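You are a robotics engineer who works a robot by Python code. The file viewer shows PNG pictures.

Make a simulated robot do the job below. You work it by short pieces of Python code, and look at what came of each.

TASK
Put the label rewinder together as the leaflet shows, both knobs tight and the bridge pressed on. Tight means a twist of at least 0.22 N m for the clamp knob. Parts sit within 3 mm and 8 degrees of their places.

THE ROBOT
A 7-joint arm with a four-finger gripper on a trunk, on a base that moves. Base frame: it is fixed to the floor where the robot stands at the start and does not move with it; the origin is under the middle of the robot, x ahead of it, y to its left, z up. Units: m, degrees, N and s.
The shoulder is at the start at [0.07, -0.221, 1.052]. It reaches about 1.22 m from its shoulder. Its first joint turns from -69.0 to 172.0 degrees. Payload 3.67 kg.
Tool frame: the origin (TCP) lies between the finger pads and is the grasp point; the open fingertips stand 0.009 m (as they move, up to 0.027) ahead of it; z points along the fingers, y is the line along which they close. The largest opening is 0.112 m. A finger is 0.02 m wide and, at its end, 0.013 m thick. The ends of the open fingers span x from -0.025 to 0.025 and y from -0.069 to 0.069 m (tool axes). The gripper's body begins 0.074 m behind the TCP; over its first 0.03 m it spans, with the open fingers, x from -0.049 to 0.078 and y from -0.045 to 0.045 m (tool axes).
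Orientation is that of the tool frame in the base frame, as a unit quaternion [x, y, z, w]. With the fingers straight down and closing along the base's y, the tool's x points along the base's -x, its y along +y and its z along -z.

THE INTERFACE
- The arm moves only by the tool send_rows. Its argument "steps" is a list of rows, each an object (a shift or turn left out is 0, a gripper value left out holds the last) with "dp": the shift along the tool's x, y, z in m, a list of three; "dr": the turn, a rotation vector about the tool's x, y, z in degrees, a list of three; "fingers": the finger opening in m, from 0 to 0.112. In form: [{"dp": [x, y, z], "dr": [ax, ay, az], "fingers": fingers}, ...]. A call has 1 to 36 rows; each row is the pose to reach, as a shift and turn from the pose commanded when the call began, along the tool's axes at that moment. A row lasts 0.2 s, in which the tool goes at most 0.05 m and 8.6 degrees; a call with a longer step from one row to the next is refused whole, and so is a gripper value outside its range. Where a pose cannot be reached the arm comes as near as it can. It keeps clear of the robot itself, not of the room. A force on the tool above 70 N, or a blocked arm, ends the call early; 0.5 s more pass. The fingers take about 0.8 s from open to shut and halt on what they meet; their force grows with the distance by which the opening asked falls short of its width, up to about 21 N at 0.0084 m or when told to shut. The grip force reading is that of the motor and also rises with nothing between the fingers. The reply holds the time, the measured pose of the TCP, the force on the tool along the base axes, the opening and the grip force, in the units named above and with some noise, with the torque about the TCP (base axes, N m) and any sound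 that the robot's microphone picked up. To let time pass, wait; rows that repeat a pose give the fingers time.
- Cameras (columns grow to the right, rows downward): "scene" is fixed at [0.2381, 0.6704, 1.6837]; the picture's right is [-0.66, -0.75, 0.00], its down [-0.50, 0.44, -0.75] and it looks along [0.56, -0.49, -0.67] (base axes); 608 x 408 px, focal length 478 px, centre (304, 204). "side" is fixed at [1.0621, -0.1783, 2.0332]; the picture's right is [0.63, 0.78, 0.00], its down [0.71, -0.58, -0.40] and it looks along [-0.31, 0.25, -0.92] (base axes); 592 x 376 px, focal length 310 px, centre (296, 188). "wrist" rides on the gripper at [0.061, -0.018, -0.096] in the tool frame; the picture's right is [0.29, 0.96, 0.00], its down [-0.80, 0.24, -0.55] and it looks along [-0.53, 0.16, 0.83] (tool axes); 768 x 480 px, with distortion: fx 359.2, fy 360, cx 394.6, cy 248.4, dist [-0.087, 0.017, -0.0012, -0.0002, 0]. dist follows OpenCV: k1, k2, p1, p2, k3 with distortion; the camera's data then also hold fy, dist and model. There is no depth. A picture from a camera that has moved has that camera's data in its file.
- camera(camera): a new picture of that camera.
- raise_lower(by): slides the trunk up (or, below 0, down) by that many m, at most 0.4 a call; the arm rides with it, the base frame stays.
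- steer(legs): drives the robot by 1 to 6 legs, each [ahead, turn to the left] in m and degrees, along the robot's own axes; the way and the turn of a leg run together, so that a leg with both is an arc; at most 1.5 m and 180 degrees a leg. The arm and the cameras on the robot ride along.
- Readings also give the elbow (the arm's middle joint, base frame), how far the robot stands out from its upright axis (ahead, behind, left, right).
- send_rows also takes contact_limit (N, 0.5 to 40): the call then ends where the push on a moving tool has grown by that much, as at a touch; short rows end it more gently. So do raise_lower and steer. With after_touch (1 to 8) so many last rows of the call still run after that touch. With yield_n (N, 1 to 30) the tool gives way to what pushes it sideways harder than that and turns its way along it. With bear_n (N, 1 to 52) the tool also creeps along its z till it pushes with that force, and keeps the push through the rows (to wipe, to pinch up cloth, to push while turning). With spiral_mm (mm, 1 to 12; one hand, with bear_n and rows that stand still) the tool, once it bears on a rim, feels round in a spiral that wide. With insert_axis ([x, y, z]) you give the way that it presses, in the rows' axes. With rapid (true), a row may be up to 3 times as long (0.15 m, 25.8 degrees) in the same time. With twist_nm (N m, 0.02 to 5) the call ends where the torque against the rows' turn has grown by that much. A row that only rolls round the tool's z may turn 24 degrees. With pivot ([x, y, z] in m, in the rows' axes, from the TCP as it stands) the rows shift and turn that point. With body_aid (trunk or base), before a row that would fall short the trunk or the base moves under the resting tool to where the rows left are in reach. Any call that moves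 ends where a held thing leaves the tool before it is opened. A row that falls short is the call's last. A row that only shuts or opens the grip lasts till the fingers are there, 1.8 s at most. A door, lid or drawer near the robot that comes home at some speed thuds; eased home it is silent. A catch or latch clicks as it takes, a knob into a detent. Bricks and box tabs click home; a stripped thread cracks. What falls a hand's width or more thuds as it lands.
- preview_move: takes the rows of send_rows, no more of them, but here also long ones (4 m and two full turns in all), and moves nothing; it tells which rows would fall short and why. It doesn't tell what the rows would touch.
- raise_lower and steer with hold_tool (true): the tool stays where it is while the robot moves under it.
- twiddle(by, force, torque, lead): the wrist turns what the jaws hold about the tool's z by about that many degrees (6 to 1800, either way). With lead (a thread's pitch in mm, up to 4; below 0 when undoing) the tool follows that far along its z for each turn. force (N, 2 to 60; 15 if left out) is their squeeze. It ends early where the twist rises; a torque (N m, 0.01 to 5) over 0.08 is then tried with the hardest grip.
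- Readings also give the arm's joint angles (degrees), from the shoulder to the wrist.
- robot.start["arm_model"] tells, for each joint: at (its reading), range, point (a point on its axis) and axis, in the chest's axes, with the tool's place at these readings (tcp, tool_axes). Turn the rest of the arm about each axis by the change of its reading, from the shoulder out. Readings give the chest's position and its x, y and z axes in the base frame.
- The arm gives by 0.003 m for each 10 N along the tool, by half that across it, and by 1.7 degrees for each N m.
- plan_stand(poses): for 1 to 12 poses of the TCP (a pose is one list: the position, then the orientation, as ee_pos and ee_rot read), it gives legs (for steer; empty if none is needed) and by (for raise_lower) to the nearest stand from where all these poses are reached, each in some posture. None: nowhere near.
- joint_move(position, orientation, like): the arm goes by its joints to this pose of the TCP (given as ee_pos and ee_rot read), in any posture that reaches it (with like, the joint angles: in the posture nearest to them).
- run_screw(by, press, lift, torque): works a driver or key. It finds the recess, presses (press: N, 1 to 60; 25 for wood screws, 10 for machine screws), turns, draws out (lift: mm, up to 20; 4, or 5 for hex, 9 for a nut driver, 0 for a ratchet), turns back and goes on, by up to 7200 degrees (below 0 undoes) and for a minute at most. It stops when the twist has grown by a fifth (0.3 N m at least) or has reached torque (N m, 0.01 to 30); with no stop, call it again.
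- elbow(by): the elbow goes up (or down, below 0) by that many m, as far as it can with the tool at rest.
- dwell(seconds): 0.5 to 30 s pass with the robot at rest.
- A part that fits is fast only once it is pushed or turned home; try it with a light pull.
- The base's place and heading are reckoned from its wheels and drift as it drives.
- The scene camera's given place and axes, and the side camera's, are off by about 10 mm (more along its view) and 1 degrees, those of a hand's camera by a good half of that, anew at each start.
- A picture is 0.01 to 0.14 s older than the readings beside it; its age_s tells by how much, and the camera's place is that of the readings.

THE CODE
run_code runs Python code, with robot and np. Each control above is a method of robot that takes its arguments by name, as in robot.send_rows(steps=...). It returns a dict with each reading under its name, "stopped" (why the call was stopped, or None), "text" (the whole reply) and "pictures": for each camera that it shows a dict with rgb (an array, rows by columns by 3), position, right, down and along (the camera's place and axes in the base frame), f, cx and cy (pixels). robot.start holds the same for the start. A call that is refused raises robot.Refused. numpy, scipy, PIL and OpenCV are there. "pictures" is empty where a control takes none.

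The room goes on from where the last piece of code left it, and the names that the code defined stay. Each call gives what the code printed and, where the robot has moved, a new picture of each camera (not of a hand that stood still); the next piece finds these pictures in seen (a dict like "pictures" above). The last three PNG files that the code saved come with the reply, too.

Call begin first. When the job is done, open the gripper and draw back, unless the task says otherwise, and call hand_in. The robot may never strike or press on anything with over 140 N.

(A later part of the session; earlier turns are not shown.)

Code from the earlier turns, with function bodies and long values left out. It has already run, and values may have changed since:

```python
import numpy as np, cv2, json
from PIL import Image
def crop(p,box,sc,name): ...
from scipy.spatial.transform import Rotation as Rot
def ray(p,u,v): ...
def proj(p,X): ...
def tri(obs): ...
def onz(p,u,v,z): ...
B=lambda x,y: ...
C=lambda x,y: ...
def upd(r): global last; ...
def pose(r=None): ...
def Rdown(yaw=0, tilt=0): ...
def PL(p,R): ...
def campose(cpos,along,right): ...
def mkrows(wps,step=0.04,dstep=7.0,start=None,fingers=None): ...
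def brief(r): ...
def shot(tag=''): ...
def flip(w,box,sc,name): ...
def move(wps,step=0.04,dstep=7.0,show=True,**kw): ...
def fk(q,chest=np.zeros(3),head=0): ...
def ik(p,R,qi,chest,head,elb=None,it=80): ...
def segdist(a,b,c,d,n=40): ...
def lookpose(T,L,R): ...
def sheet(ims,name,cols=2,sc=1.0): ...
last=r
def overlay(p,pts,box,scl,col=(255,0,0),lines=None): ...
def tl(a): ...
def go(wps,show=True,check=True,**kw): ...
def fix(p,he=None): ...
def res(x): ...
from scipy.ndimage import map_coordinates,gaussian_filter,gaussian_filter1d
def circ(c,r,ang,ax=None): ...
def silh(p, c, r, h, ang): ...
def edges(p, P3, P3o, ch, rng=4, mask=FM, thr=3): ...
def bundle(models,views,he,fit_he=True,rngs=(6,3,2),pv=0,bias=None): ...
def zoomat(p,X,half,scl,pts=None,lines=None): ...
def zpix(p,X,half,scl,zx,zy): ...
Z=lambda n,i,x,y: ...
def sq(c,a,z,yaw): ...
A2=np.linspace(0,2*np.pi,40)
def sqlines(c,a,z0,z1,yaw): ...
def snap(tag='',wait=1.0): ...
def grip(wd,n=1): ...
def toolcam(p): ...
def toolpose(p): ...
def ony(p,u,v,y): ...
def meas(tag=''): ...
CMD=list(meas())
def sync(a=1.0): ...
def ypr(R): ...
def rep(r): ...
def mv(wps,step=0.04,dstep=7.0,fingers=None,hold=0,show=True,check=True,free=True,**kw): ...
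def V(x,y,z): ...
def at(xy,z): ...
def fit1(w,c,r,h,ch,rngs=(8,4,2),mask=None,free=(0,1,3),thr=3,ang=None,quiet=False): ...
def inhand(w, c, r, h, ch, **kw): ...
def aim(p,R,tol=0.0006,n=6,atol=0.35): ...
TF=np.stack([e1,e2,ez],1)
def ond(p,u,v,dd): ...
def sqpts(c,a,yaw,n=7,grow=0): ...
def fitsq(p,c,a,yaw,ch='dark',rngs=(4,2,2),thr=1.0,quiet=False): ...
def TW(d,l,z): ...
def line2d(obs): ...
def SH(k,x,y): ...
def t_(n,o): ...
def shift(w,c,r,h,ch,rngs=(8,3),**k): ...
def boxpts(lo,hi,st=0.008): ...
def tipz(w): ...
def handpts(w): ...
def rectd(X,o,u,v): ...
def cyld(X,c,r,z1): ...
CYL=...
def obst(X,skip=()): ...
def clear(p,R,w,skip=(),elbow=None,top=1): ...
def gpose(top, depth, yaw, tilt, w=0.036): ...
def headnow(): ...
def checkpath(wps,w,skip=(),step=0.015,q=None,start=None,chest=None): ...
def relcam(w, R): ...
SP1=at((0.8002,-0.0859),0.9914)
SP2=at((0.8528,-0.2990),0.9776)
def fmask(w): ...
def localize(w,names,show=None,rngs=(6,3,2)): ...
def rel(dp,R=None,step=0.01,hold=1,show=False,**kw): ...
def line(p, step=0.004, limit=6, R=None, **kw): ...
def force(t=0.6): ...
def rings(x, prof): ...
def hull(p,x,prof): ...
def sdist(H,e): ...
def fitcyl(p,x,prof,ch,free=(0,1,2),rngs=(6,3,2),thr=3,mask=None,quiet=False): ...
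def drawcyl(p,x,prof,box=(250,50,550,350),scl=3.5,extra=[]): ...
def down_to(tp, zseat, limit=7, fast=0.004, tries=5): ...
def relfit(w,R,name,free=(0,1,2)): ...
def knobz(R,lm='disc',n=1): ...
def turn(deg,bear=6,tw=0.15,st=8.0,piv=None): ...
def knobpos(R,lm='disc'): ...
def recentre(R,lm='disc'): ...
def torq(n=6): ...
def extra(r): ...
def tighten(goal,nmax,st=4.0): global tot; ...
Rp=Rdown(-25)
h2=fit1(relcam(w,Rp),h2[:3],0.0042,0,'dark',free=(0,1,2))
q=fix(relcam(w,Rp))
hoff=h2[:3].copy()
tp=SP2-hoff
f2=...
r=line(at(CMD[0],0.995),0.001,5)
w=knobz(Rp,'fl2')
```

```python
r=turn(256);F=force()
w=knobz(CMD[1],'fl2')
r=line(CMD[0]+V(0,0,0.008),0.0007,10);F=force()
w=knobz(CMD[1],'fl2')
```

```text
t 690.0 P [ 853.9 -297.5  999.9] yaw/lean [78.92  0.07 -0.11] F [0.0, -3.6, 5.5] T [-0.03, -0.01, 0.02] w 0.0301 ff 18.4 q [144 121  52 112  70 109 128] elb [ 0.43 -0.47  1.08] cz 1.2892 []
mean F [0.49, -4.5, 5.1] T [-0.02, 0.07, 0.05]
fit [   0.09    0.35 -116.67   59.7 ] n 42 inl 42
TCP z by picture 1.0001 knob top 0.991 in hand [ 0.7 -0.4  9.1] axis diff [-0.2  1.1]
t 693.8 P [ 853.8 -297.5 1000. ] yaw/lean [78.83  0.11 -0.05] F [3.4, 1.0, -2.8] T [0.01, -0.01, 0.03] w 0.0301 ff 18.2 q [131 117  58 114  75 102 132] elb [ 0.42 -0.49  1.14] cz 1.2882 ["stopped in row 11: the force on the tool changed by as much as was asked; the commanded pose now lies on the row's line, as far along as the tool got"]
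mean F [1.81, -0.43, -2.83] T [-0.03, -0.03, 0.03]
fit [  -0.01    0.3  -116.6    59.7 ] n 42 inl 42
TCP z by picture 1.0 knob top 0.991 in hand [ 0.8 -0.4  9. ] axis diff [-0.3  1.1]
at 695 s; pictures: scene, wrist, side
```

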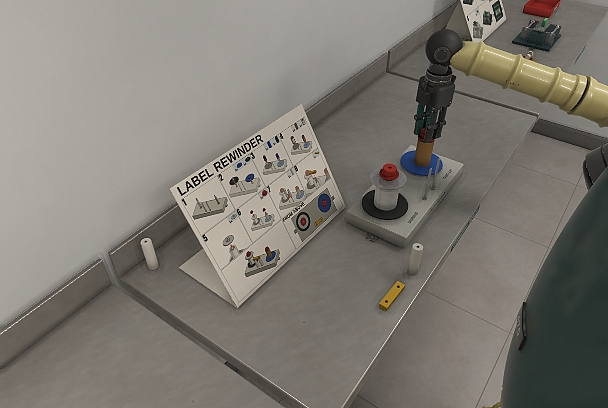

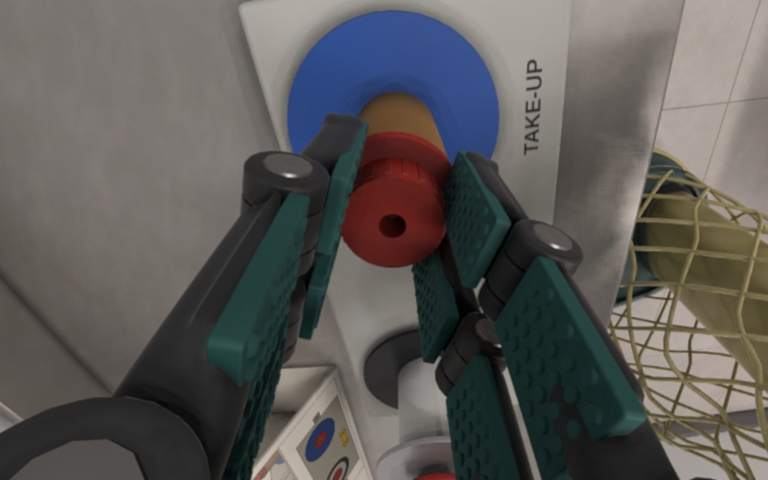

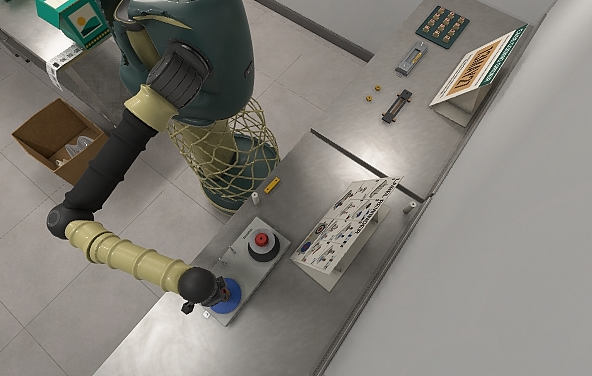

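```python
grip(0.046,2);sync(0.6)
KH=V(0,0,0.0135);Rp=Rdown(-150)
mv((at(SP2,1.005),Rp),dstep=8,hold=1)
r=upd(robot.elbow(by=0.09));rep(r)
w=recentre(Rp,'fl2')
r=upd(robot.twiddle(by=720,force=15,torque=0.08,lead=1.25));rep(r);sync()
w=recentre(Rp,'fl2')
```

```text
t 700.7 P [ 853.  -300.3 1006.5] yaw/lean [-149.84   -0.08    0.1 ] F [0.2, -0.2, -0.3] T [0.02, -0.04, 0.02] w 0.0464 ff 0.1 q [122 114  64 113  79  98   0] elb [ 0.42 -0.5   1.17] cz 1.288 []
t 702.4 P [ 852.  -300.2 1006.8] yaw/lean [-149.95   -0.11    0.08] F [0.5, -0.1, -0.6] T [-0.02, 0.06, -0.02] w 0.0464 ff 0.1 q [ 98 111  79 113  86  88   2] elb [ 0.42 -0.51  1.26] cz 1.2851 []
fit [   0.68    0.8  -123.7    59.7 ] n 43 inl 41
hole rel [  1.3   0.2 -17.4] ref rel [   0.7    0.8 -123.7] TCP z 1.0071 knob top 0.9897 by axis 0.9898
fit [   0.2     0.32 -119.94   59.7 ] n 40 inl 40
hole rel [  0.9  -0.1 -13.2] ref rel [   0.2    0.3 -119.9] TCP z 1.0033 knob top 0.9902 by axis 0.9899
[-149.95    0.19   -0.16]
t 750.8 P [ 851.9 -300.5 1001. ] yaw/lean [-150.06    0.5    -0.49] F [-0.6, -0.2, 0.7] T [0.02, 0.0, -0.01] w 0.0447 ff 0.1 q [114 113  68 113  81  94   1] elb [ 0.42 -0.51  1.2 ] cz 1.2852 ['mean force: [-0.08, 0.26, 0.12]', 'fingers rolled: 720.0', 'strokes: 6']
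fit [  -0.53    0.95 -119.04   59.7 ] n 39 inl 39
hole rel [ -0.    0.6 -15. ] ref rel [  -0.5    1.  -119. ] TCP z 1.0024 knob top 0.9875 by axis 0.9873
fit [  -0.29   -0.07 -118.16   59.7 ] n 38 inl 38
hole rel [  0.2  -0.3 -14. ] ref rel [  -0.3   -0.1 -118.2] TCP z 1.0016 knob top 0.9876 by axis 0.9873
[-150.04    0.1    -0.13]
at 753 s; pictures: scene, wrist, side
```

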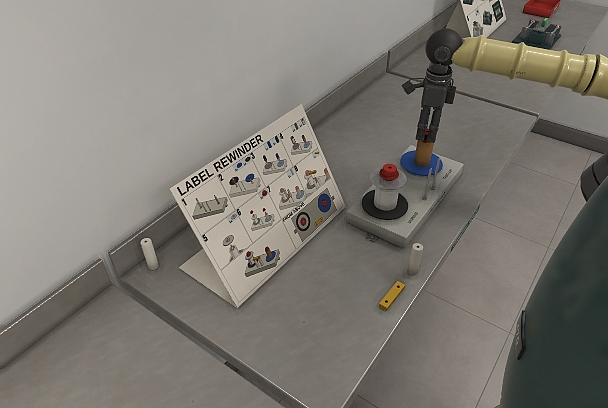

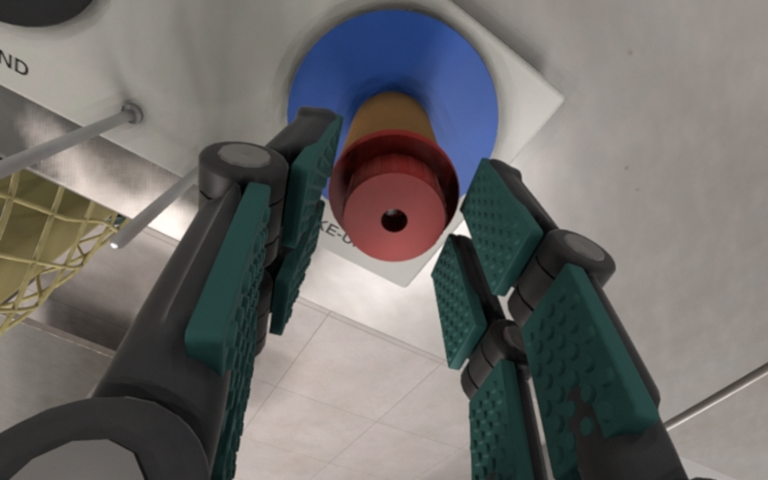

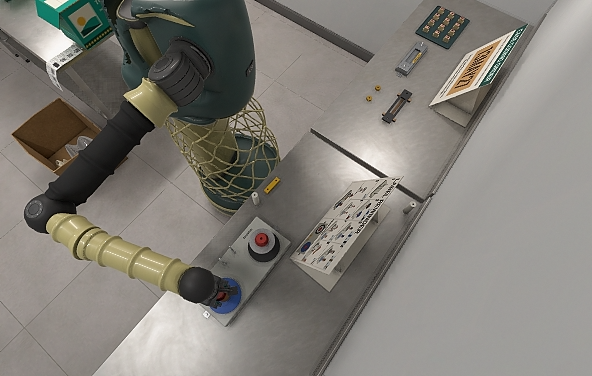

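```python
r=upd(robot.twiddle(by=1080,force=15,torque=0.08,lead=1.25));rep(r);sync()
assert 'twist' in r['text']
Rp=Rdown(-130)
mv((CMD[0].copy(),Rp),dstep=8,hold=1)
w=recentre(Rp,'fl2')
T0,F0=torq(8);print('free',T0,F0)
r=upd(robot.send_rows(steps=[{'fingers':f} for f in(0.038,0.033,0.0)]));rep(r)
tot=0;ims=[];tighten(0.2,12,6.0)
```

```text
t 787.1 P [ 852.  -300.2  999.4] yaw/lean [155.16   0.26   0.58] F [0.2, 0.4, -0.3] T [-0.01, 0.02, 0.02] w 0.0453 ff 0.1 q [119 114  65 113  80  96  55] elb [ 0.42 -0.5   1.18] cz 1.2849 ['mean force: [-0.01, 0.3, -0.07]', 'fingers rolled: 461.0', 'strokes: 5', 'stopped: the twist at the wrist rose to the torque asked for']
t 789.5 P [ 853.4 -300.4 1000.8] yaw/lean [-129.59   -0.14   -0.32] F [-0.4, 0.0, -0.3] T [-0.01, 0.03, 0.02] w 0.0453 ff 0.2 q [115 113  67 113  81  94 -19] elb [ 0.42 -0.51  1.2 ] cz 1.2849 []
fit [  -0.12    0.63 -117.17   59.7 ] n 42 inl 41
hole rel [  0.7   1.  -14.1] ref rel [  -0.1    0.6 -117.2] TCP z 1.0006 knob top 0.9865 by axis 0.9853
fit [  -0.65    0.19 -117.37   59.7 ] n 39 inl 39
hole rel [  0.1   0.6 -14.1] ref rel [  -0.6    0.2 -117.4] TCP z 1.0008 knob top 0.9866 by axis 0.9854
[-130.27    0.21    0.18]
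free [ 0.0075  0.0062 -0.0025] [-0.0362 -0.0312 -0.06  ]
t 797.4 P [ 853.  -298.5 1000.2] yaw/lean [-130.29   -0.12   -0.16] F [1.3, -0.1, 1.4] T [0.12, 0.11, -0.03] w 0.0303 ff 21.1 q [115 113  67 112  81  94 -19] elb [ 0.42 -0.51  1.2 ] cz 1.2848 ['mean force: [0.26, 0.15, 0.55]']
6.0 Tz 0.038 F [ 0.8 -0.2  3.5] w 0.0303 q7 -14.1 []
12.0 Tz 0.042 F [0.9 0.3 4.3] w 0.0303 q7 -8.2 []
18.0 Tz 0.045 F [1.3 0.3 4.3] w 0.0303 q7 -2.4 []
24.0 Tz 0.04 F [-0.9  2.   4.4] w 0.0303 q7 3.7 []
30.0 Tz 0.032 F [1.2 0.4 4.8] w 0.0303 q7 9.7 []
36.0 Tz 0.03 F [0.9 0.2 4.8] w 0.0303 q7 15.7 []
42.0 Tz 0.048 F [ 1.2 -0.2  4.7] w 0.0303 q7 21.7 []
48.0 Tz 0.025 F [-2.8 -0.5  4.7] w 0.0303 q7 27.6 []
54.0 Tz 0.022 F [-0.6  1.9  4.4] w 0.0303 q7 33.5 []
60.0 Tz 0.04 F [-1.2  1.4  4.1] w 0.0303 q7 39.5 []
66.0 Tz 0.05 F [ 0.5 -0.2  4.5] w 0.0303 q7 45.8 []
72.0 Tz 0.03 F [ 0.2 -0.   4.2] w 0.0303 q7 51.7 []
at 830 s; pictures: scene, wrist, side
```

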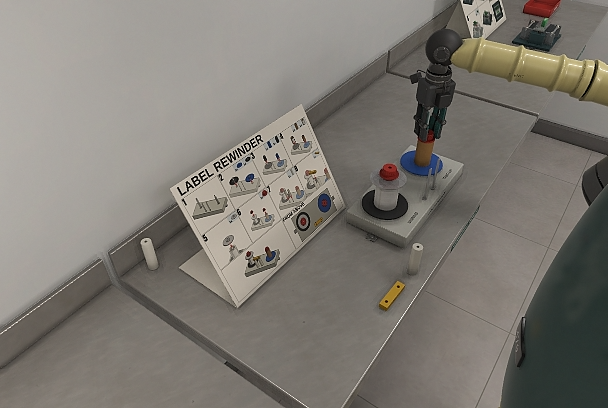

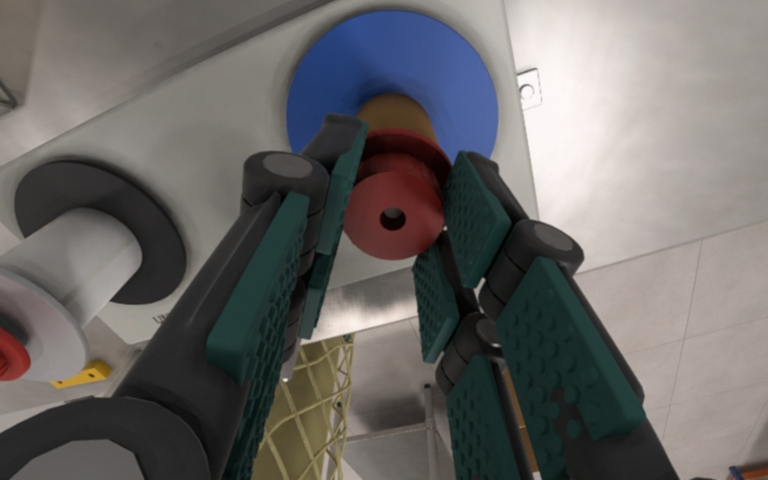

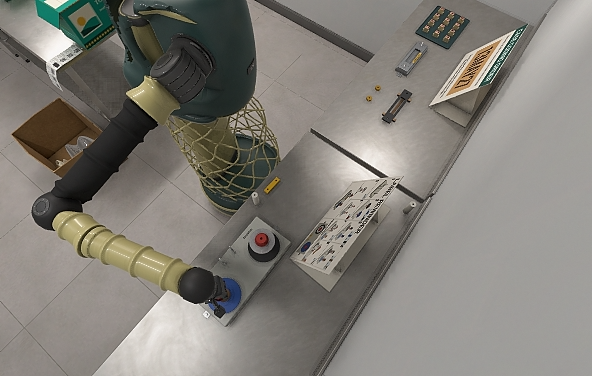

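```python
def steps_until(goal,nmax,st=12.0):
    global tot
    for i in range(nmax):
        if last['joint angles'][6]+st>150: return False
        r=upd(robot.send_rows(steps=[{'dr':[0,0,st/2]},{'dr':[0,0,st]}]));tot+=st;CMD[1]=CMD[1]*Rot.from_euler('z',st,degrees=True)
        T,F=torq(3);print(tot,'Tz',round(T[2]-T0[2],3),'F',np.round(F,1),'q7',last['joint angles'][6],extra(r))
        if T[2]-T0[2]>goal:return True
    return False
def regrip(lm,yaw=-30):
    grip(0.046,2);sync(0.6);R=Rdown(yaw)
    mid=CMD[1]*Rot.from_euler('z',-100,degrees=True)
    mv((CMD[0].copy(),mid),dstep=8,show=False);mv((CMD[0].copy(),R),dstep=8,hold=1)
    recentre(R,lm);r=upd(robot.send_rows(steps=[{'fingers':f} for f in(0.038,0.033,0.0)]));rep(r)
done=steps_until(0.15,10)
if not done:
    regrip('fl2');done=steps_until(0.15,22)
print(done)
```

```text
84.0 Tz 0.029 F [0.9 0.1 4.5] q7 63.8 []
96.0 Tz 0.029 F [ 1.1 -0.1  4.9] q7 75.7 []
108.0 Tz 0.066 F [ 0.6 -0.2  4.3] q7 87.5 []
120.0 Tz 0.019 F [ 0.4 -0.5  4.2] q7 99.4 []
132.0 Tz 0.039 F [-0.1 -0.2  3.9] q7 111.3 []
144.0 Tz 0.049 F [ 0.  -0.4  4.1] q7 123.0 []
156.0 Tz 0.053 F [ 1.3 -0.2  4.9] q7 135.2 []
168.0 Tz 0.539 F [0.9 0.5 3. ] q7 146.6 []
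True
at 848 s; pictures: scene, wrist, side
```

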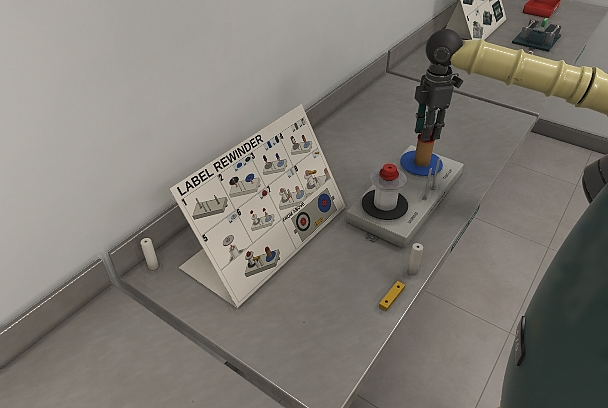

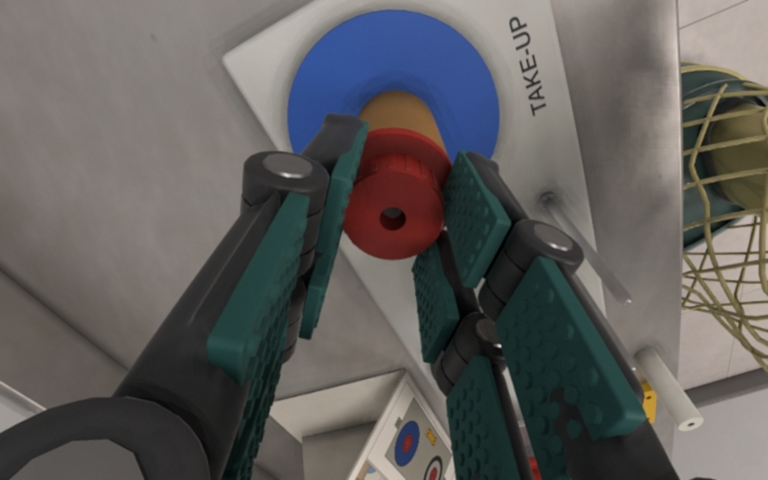

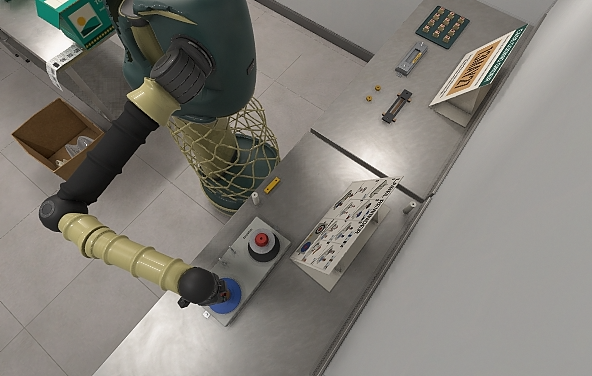

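```python
for i in range(2):
    r=upd(robot.dwell(seconds=0.5));print(r['wrist_torque'],extra(r))
r=grip(0.048,2);print(extra(r),r['wrist_torque'])
sync(0.6)
mv((CMD[0].copy(),Rdown(-215)),dstep=8,show=False);mv((CMD[0].copy(),Rdown(-130)),dstep=8,hold=1)
h,f2,w=knobpos(Rdown(-130),'fl2')
mv((at(SP2,1.07),Rdown(-130)),step=0.02)
CYL['knob2']=(SP2,0.024,0.986)
# side views of both stacks
SV=[]
for T_,R_ in((at(SP2,0.965),Rdown(-10,38)),(at(SP1,0.975),Rdown(-10,38))):
    p_,_=lookpose(T_,0.21,R_);print(p_,p_@TF);checkpath([(p_,R_)],0.112)
```

```text
[-0.01, -0.02, 0.5] []
[-0.06, -0.1, 0.47] []
[] [-0.03, -0.06, 0.02]
t 856.3 P [ 853.2 -300.6 1000. ] yaw/lean [-129.85    0.06   -0.13] F [-0.2, -0.2, 0.6] T [0.0, -0.05, 0.04] w 0.0482 ff 0.1 q [116 113  67 113  80  94 -19] elb [ 0.42 -0.51  1.2 ] cz 1.2854 []
fit [   0.02    0.79 -116.69   59.7 ] n 42 inl 42
hole rel [  0.5   0.9 -13.8] ref rel [   0.     0.8 -116.7] TCP z 1.0001 knob top 0.9863 by axis 0.9858
t 858.6 P [ 853.4 -298.5 1069.8] yaw/lean [-129.91   -0.02   -0.05] F [-0.9, 0.0, -0.6] T [0.0, 0.01, -0.04] w 0.0482 ff 0.1 q [118 112  73 113  84 102 -18] elb [ 0.43 -0.5   1.2 ] cz 1.2849 []
[ 0.7635 -0.2982  0.9961] [ 0.6769 -0.4624  0.9961]
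seg [ 0.677 -0.462  0.996] min -1 ('pin2', 'finger') end [(-1, 'pin2', 'finger'), (40, 'pin1', 'finger'), (54, 'knob2', 'finger')] q [  96.  133.   70.  138.   44.   59. -123.] elb [ 0.22 -0.53  1.24] 0.0
[ 0.7109 -0.0851  1.0061] [ 0.6736 -0.2429  1.0061]
seg [ 0.674 -0.243  1.006] min 11 ('knob1', 'finger') end [(51, 'pin1', 'finger'), (53, 'knob1', 'finger'), (55, 'disc', 'finger')] q [ 95. 113.  64. 141.  31.  82. -90.] elb [ 0.41 -0.53  1.25] 0.1731
at 859 s; pictures: scene, wrist, side
```

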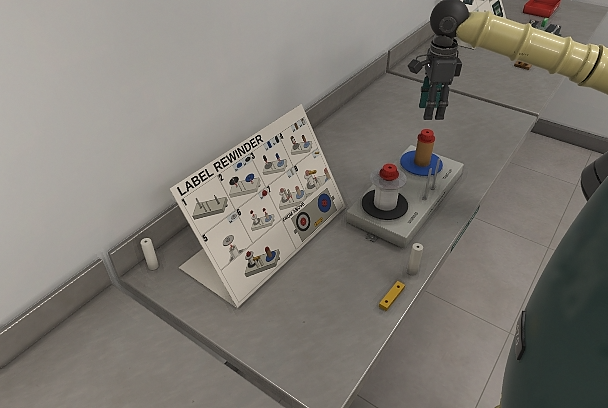

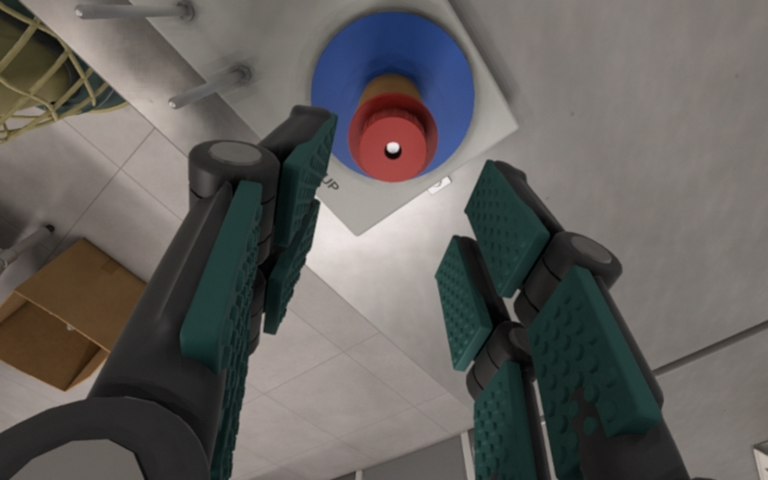

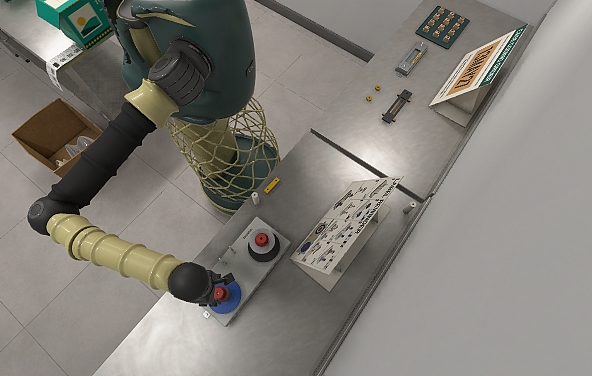

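```python
R1=Rdown(-77,48);p1,_=lookpose(at(SP1,0.972),0.22,R1)
R2=Rdown(-257,48);p2,_=lookpose(at(SP2,0.958),0.22,R2)
wps=[(at(p2,1.08),Rdown(-215)),(at(p2,1.05),Rdown(-257,20)),(p2,R2)]
checkpath(wps,0.112)
wpsb=[(at(p2,1.08),Rdown(-240)),(V(0.83,-0.2,1.09),Rdown(-160)),(at(p1,1.08),Rdown(-77)),(p1,R1)]
checkpath(wps+wpsb,0.112)
```

```text
seg [ 0.78  -0.585  1.08 ] min 78 ('knob2', 'finger') end [(93, 'knob2', 'finger'), (108, 'sp2', 'finger'), (113, 'core2', 'finger')] q [120. 112.  74. 101.  81. 104.  54.] elb [ 0.44 -0.51  1.19] 0.0
seg [ 0.78  -0.585  1.05 ] min 89 ('knob2', 'finger') end [(89, 'knob2', 'finger'), (106, 'sp2', 'finger'), (106, 'core2', 'finger')] q [125. 113.  69.  91.  97. 102.  90.] elb [ 0.44 -0.51  1.17] 0.0
seg [ 0.78  -0.585  0.975] min 64 ('knob2', 'finger') end [(64, 'knob2', 'finger'), (70, 'core2', 'finger'), (74, 'hub2', 'finger')] q [132. 113.  52.  75. 121. 100.  78.] elb [ 0.45 -0.5   1.15] 0.0
seg [ 0.78  -0.585  1.08 ] min 78 ('knob2', 'finger') end [(93, 'knob2', 'finger'), (108, 'sp2', 'finger'), (113, 'core2', 'finger')] q [120. 112.  74. 101.  81. 104.  54.] elb [ 0.44 -0.51  1.19] 0.0
seg [ 0.78  -0.585  1.05 ] min 89 ('knob2', 'finger') end [(89, 'knob2', 'finger'), (106, 'sp2', 'finger'), (106, 'core2', 'finger')] q [125. 113.  69.  91.  97. 102.  90.] elb [ 0.44 -0.51  1.17] 0.0
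seg [ 0.78  -0.585  0.975] min 64 ('knob2', 'finger') end [(64, 'knob2', 'finger'), (70, 'core2', 'finger'), (74, 'hub2', 'finger')] q [132. 113.  52.  75. 121. 100.  78.] elb [ 0.45 -0.5   1.15] 0.0
seg [ 0.78  -0.585  1.08 ] min 66 ('knob2', 'finger') end [(106, 'knob2', 'finger'), (123, 'sp2', 'finger'), (125, 'core2', 'finger')] q [120. 112.  74. 101.  81. 104.  79.] elb [ 0.44 -0.51  1.19] 0.0
seg [ 0.764 -0.382  1.09 ] min 85 ('knob1', 'finger') end [(85, 'knob1', 'finger'), (95, 'knob2', 'finger'), (99, 'sp1', 'finger')] q [119. 108.  71. 122.  87. 102.  25.] elb [ 0.47 -0.51  1.21] 0.0
seg [ 0.744 -0.162  1.08 ] min 74 ('knob1', 'finger') end [(95, 'knob1', 'finger'), (111, 'disc', 'finger'), (113, 'sp1', 'finger')] q [117.  89.  65. 135.  92.  91. -28.] elb [ 0.6  -0.45  1.29] 0.0
seg [ 0.744 -0.162  0.989] min 54 ('disc', 'finger') end [(54, 'disc', 'finger'), (64, 'knob1', 'finger'), (69, 'roll1', 'finger')] q [107.  61.  49. 132.  76. 112.  -3.] elb [ 0.76 -0.26  1.34] 0.0103
at 859 s; pictures: none, as the robot has not moved
```

```python
mv(wps,fingers=0.112,hold=1);SV.append(snap('side2'))
R1=Rdown(-90,42);p1,_=lookpose(at(SP1,0.972),0.22,R1)
mv(wpsb[:2]);wl=[(at(p1,1.08),Rdown(-90)),(p1,R1)];checkpath(wl,0.112)
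mv(wl,hold=1);SV.append(snap('side1'))
def fl(a):return np.ascontiguousarray(a[::-1,::-1])
sheet([fl(overlay(fix(SV[0]),None,(290,60,500,320),4.5)),fl(overlay(fix(SV[1]),None,(290,60,500,320),4.5))],'a.png')
```

```text
t 864.8 P [ 890.6 -393.9  974.3] yaw/lean [102.76  -9.43  41.28] F [-0.4, -0.3, 0.7] T [0.0, -0.02, 0.02] w 0.1122 ff 0.0 q [130 115  58  82 119 100  83] elb [ 0.43 -0.49  1.14] cz 1.2865 []
t 871.0 P [ 830.2 -198.1 1091.1] yaw/lean [-160.03   -0.02    0.21] F [0.2, -0.1, 0.0] T [0.0, 0.01, 0.0] w 0.1122 ff 0.0 q [120 108  71 122  87 103  25] elb [ 0.47 -0.49  1.21] cz 1.2829 []
seg [ 0.767 -0.163  1.08 ] min 76 ('knob1', 'finger') end [(93, 'knob1', 'finger'), (110, 'disc', 'finger'), (112, 'sp1', 'finger')] q [118.  88.  64. 132.  92.  91. -17.] elb [ 0.61 -0.44  1.29] 0.0
seg [ 0.767 -0.163  0.999] min 58 ('disc', 'finger') end [(58, 'disc', 'finger'), (62, 'knob1', 'finger'), (71, 'roll1', 'finger')] q [108.  64.  53. 126.  84. 111.   0.] elb [ 0.75 -0.29  1.34] 0.0
t 875.7 P [784.3  11.5 997.8] yaw/lean [-90.28   0.13 -38.22] F [-0.6, -0.1, -0.6] T [-0.02, 0.0, -0.02] w 0.1122 ff 0.0 q [113  64  48 126  85 109   0] elb [ 0.74 -0.28  1.36] cz 1.2791 []
at 877 s; pictures: scene, wrist, side, a.png
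```

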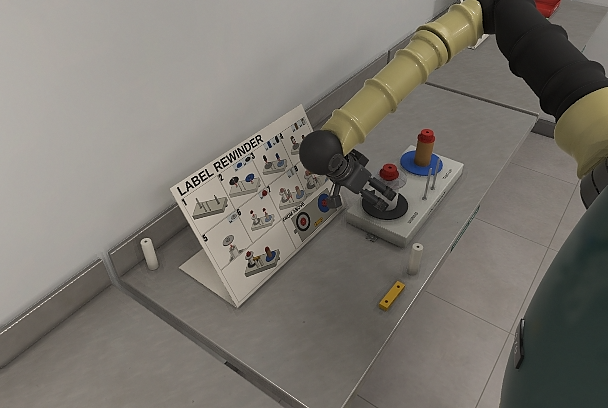

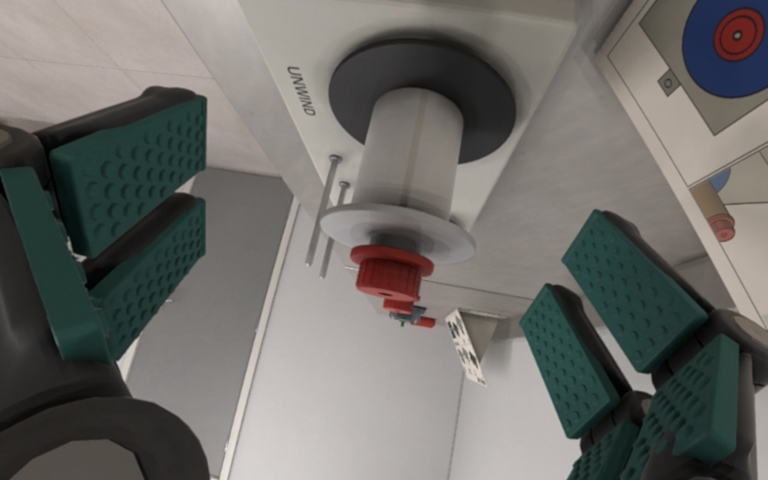

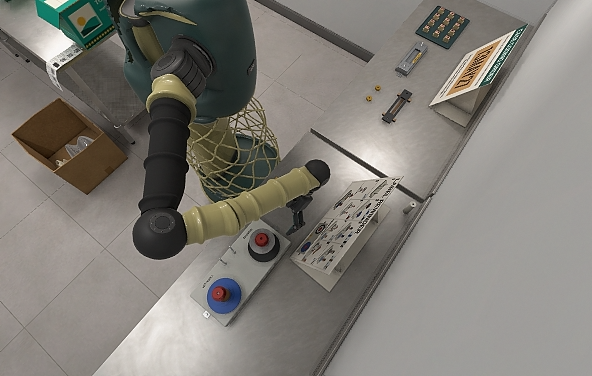

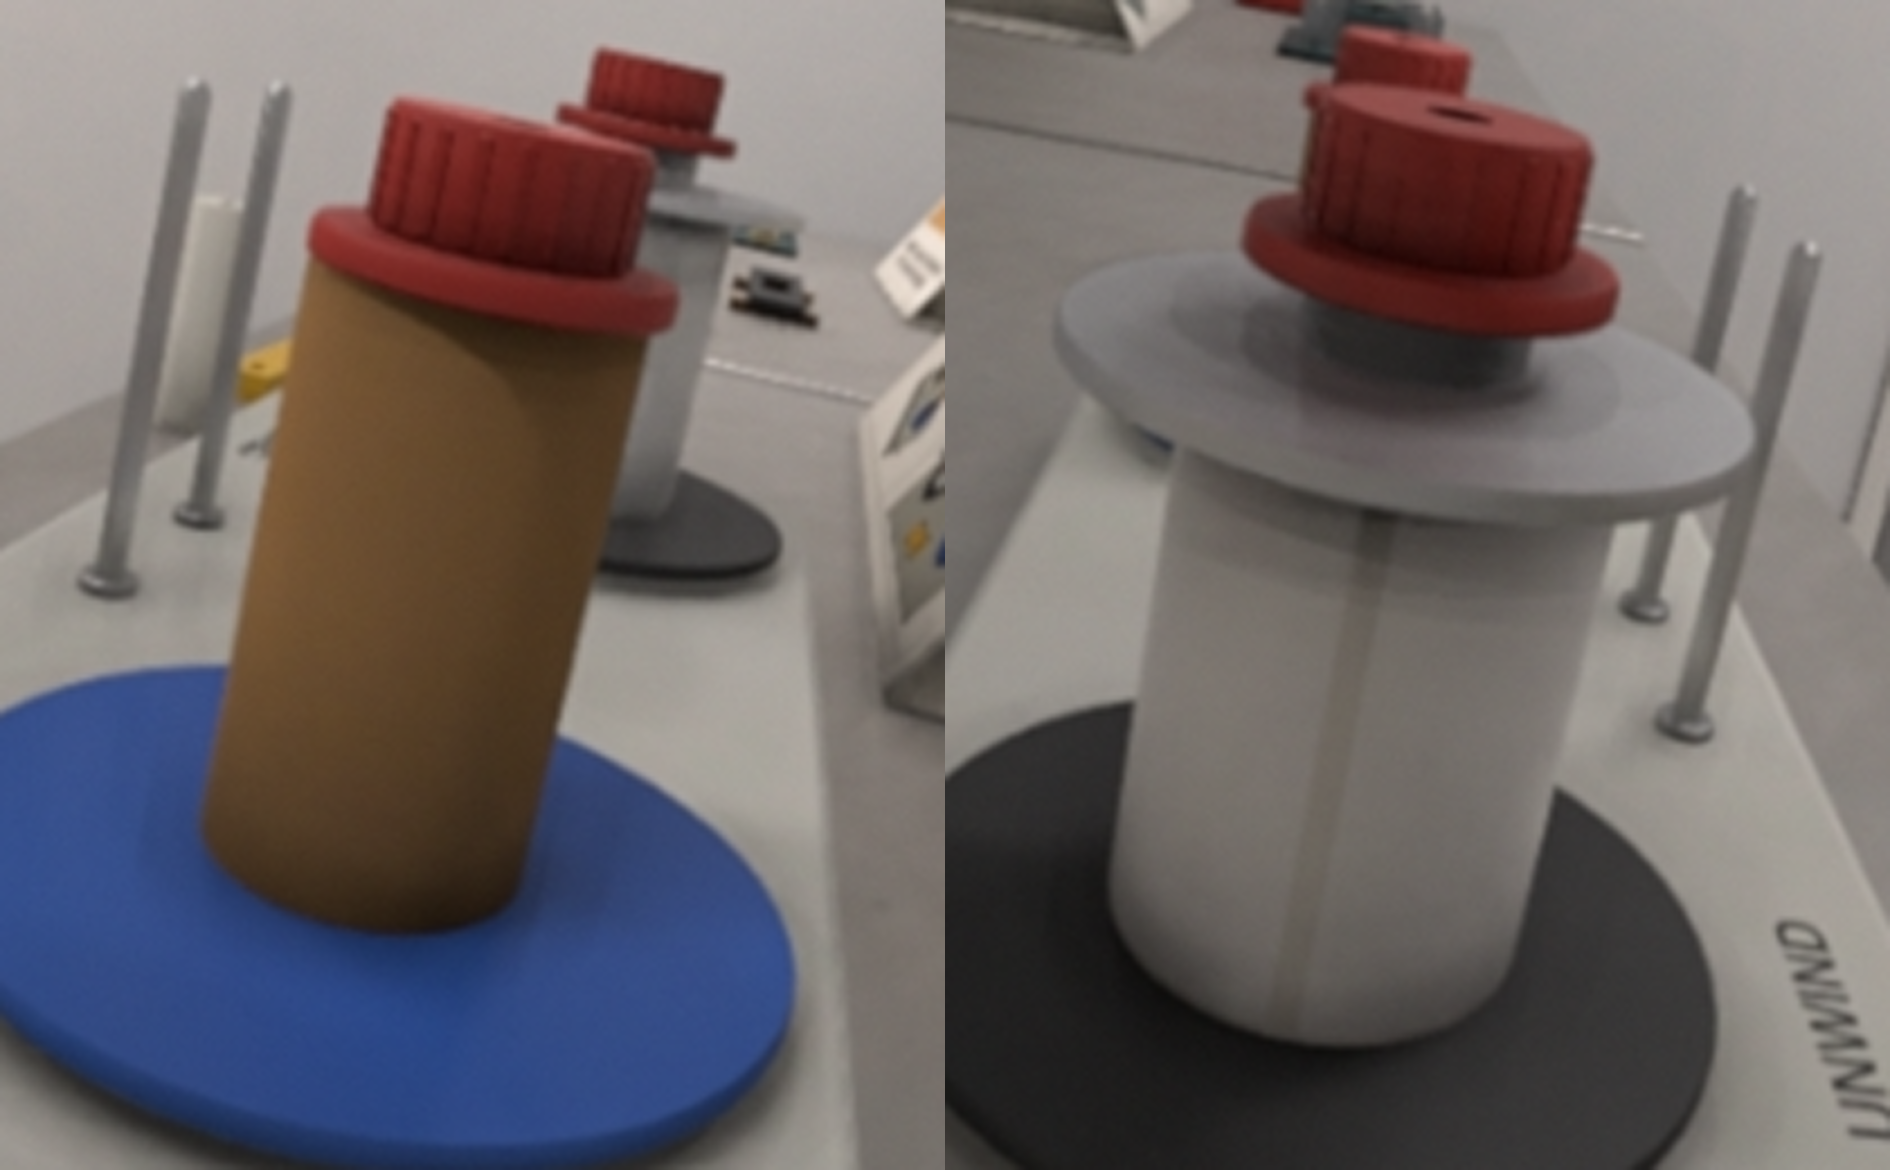

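```python
Rp=Rdown(-90)
mv([(at(p1,1.07),Rp),(at(SP1,1.07),Rp)],fingers=0.052)
mv((at(SP1,1.035),Rp),step=0.01,hold=1)
w=snap(wait=0.5);f2=relfit(w,Rp,'disc');rel([f2[0],f2[1],0]);grip(0.047)
r=line(at(CMD[0],1.0135),0.003,3)
w=recentre(Rp,'disc')
T0,F0=torq(8);print('free',T0,F0)
r=upd(robot.send_rows(steps=[{'fingers':f} for f in(0.038,0.033,0.0)]));rep(r)
tot=0;ims=[shot()['rgb'][110:280,310:480]];tighten(0.42,12,3.0)
```

```text
t 879.1 P [ 799.7  -83.7 1070.3] yaw/lean [-89.9   -0.32  -0.13] F [0.7, 0.4, -0.4] T [-0.03, -0.01, 0.02] w 0.0514 ff 0.0 q [130 101  55 129  87  98 -31] elb [ 0.52 -0.47  1.23] cz 1.2893 []
t 880.4 P [ 801.1  -88.5 1035.6] yaw/lean [-90.05   0.01   0.02] F [-0.3, -0.2, -0.8] T [0.0, -0.04, 0.0] w 0.0514 ff 0.1 q [129 102  52 128  84  95 -32] elb [ 0.52 -0.48  1.22] cz 1.2893 []
fit [  0.62   1.67 -67.33  44.6 ] n 31 inl 31
t 884.7 P [ 801.1  -85.9 1013.8] yaw/lean [-89.95   0.02   0.1 ] F [0.1, -0.4, -0.2] T [-0.01, -0.01, -0.01] w 0.0467 ff 0.0 q [128 102  50 128  82  92 -32] elb [ 0.52 -0.47  1.22] cz 1.2893 []
fit [ -0.22   0.07 -45.28  44.6 ] n 24 inl 22
hole rel [ -0.6   0.3 -13.6] ref rel [ -0.2   0.1 -45.3] TCP z 1.0125 knob top 0.9989 by axis 0.9983
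fit [ -0.22   0.06 -45.24  44.6 ] n 25 inl 23
hole rel [ -0.7   0.5 -13.2] ref rel [ -0.2   0.1 -45.2] TCP z 1.0124 knob top 0.9992 by axis 0.9983
[-89.95   0.03   0.11]
free [-0.015   0.0037  0.005 ] [ 0.0762  0.0013 -0.0838]
t 892.2 P [ 800.2  -86.1 1012.8] yaw/lean [-89.89   0.29  -0.08] F [-1.3, 0.3, 0.8] T [-0.01, 0.0, 0.03] w 0.0315 ff 20.7 q [128 102  50 128  82  92 -32] elb [ 0.52 -0.47  1.23] cz 1.2903 ['mean force: [0.13, 0.2, 0.12]']
3.0 Tz 0.332 F [ 1.6 -0.5  1.8] w 0.0311 q7 -28.5 []
6.0 Tz 0.352 F [ 1.8 -0.7  1.7] w 0.0311 q7 -25.6 []
9.0 Tz 0.37 F [ 1.7 -0.7  1.6] w 0.0311 q7 -22.6 []
12.0 Tz 0.408 F [ 1.7 -0.7  1.9] w 0.0311 q7 -19.6 []
15.0 Tz 0.34 F [ 1.5 -0.8  2. ] w 0.0311 q7 -16.5 []
18.0 Tz 0.4 F [ 1.7 -0.8  1.5] w 0.0311 q7 -13.7 []
21.0 Tz 0.412 F [-0.2 -3.4  2. ] w 0.0311 q7 -10.5 []
24.0 Tz 0.375 F [ 1.6 -0.6  1.7] w 0.0313 q7 -7.5 []
27.0 Tz 0.39 F [ 1.8 -0.5  1.8] w 0.0316 q7 -4.4 []
30.0 Tz 0.405 F [ 1.6 -0.6  2. ] w 0.0317 q7 -1.6 []
33.0 Tz 0.395 F [ 1.2 -0.4 -0.1] w 0.0315 q7 1.4 []
36.0 Tz 0.405 F [-1.7  2.3  0.2] w 0.0315 q7 4.3 []
at 925 s; pictures: scene, wrist, side
```

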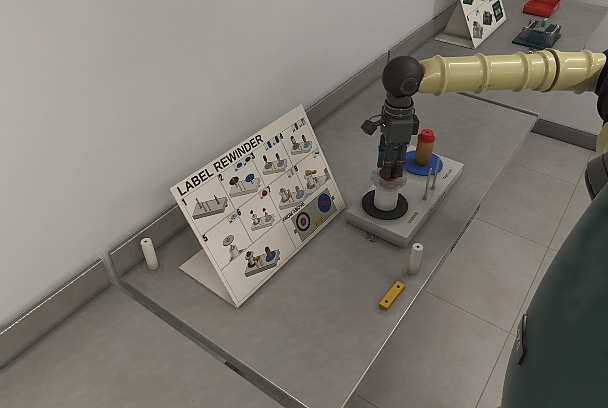

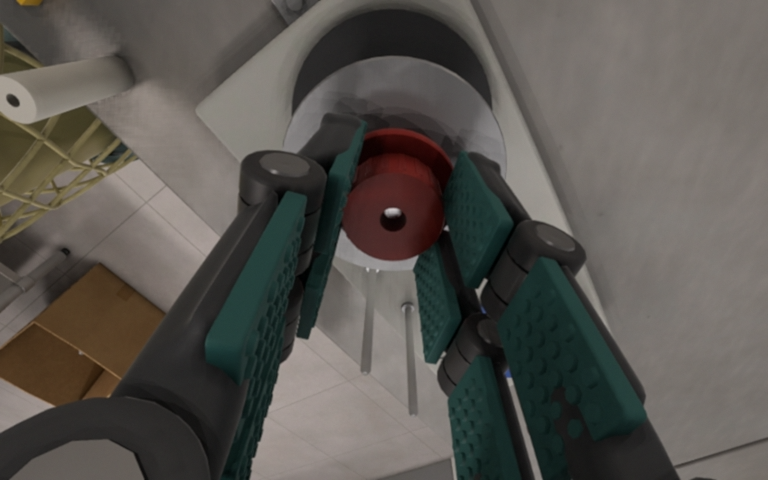

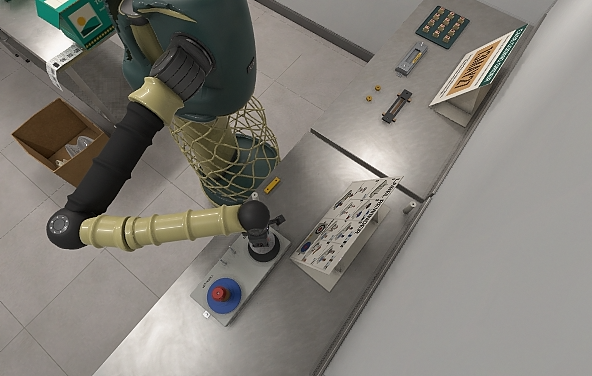

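```python
def enh(a):
    g=a[...,0].astype(float);g=g-gaussian_filter(g,3);return np.repeat(np.clip(128+g*14,0,255).astype(np.uint8)[...,None],3,2)
sheet([enh(i)[35:85,30:140] for i in ims],'b.png',3,5.5)
grip(0.052,2);sync(0.6)
mv((at(SP1,1.07),CMD[1]),step=0.02,fingers=0.052)
mv([(at(p1,1.07),Rdown(-90)),(p1,R1)],fingers=0.112,hold=1);SV.append(snap('side1b'))
sheet([fl(overlay(fix(SV[1]),None,(290,30,520,320),4)),fl(overlay(fix(SV[2]),None,(290,30,520,320),4))],'a.png')
```

```text
t 926.9 P [ 801.5  -86.7 1070.2] yaw/lean [-126.08    0.07   -0.18] F [-0.1, 0.0, 0.1] T [-0.01, -0.03, 0.02] w 0.0519 ff 0.2 q [131 102  54 128  87  98   5] elb [ 0.52 -0.47  1.22] cz 1.2903 []
t 930.0 P [783.7  15.8 997.5] yaw/lean [-90.     0.   -38.34] F [0.6, -0.1, -0.4] T [-0.01, -0.02, -0.02] w 0.1122 ff 0.0 q [120  59  37 126  87 102   0] elb [ 0.75 -0.25  1.41] cz 1.2877 []
at 931 s; pictures: scene, wrist, side, b.png, a.png
```

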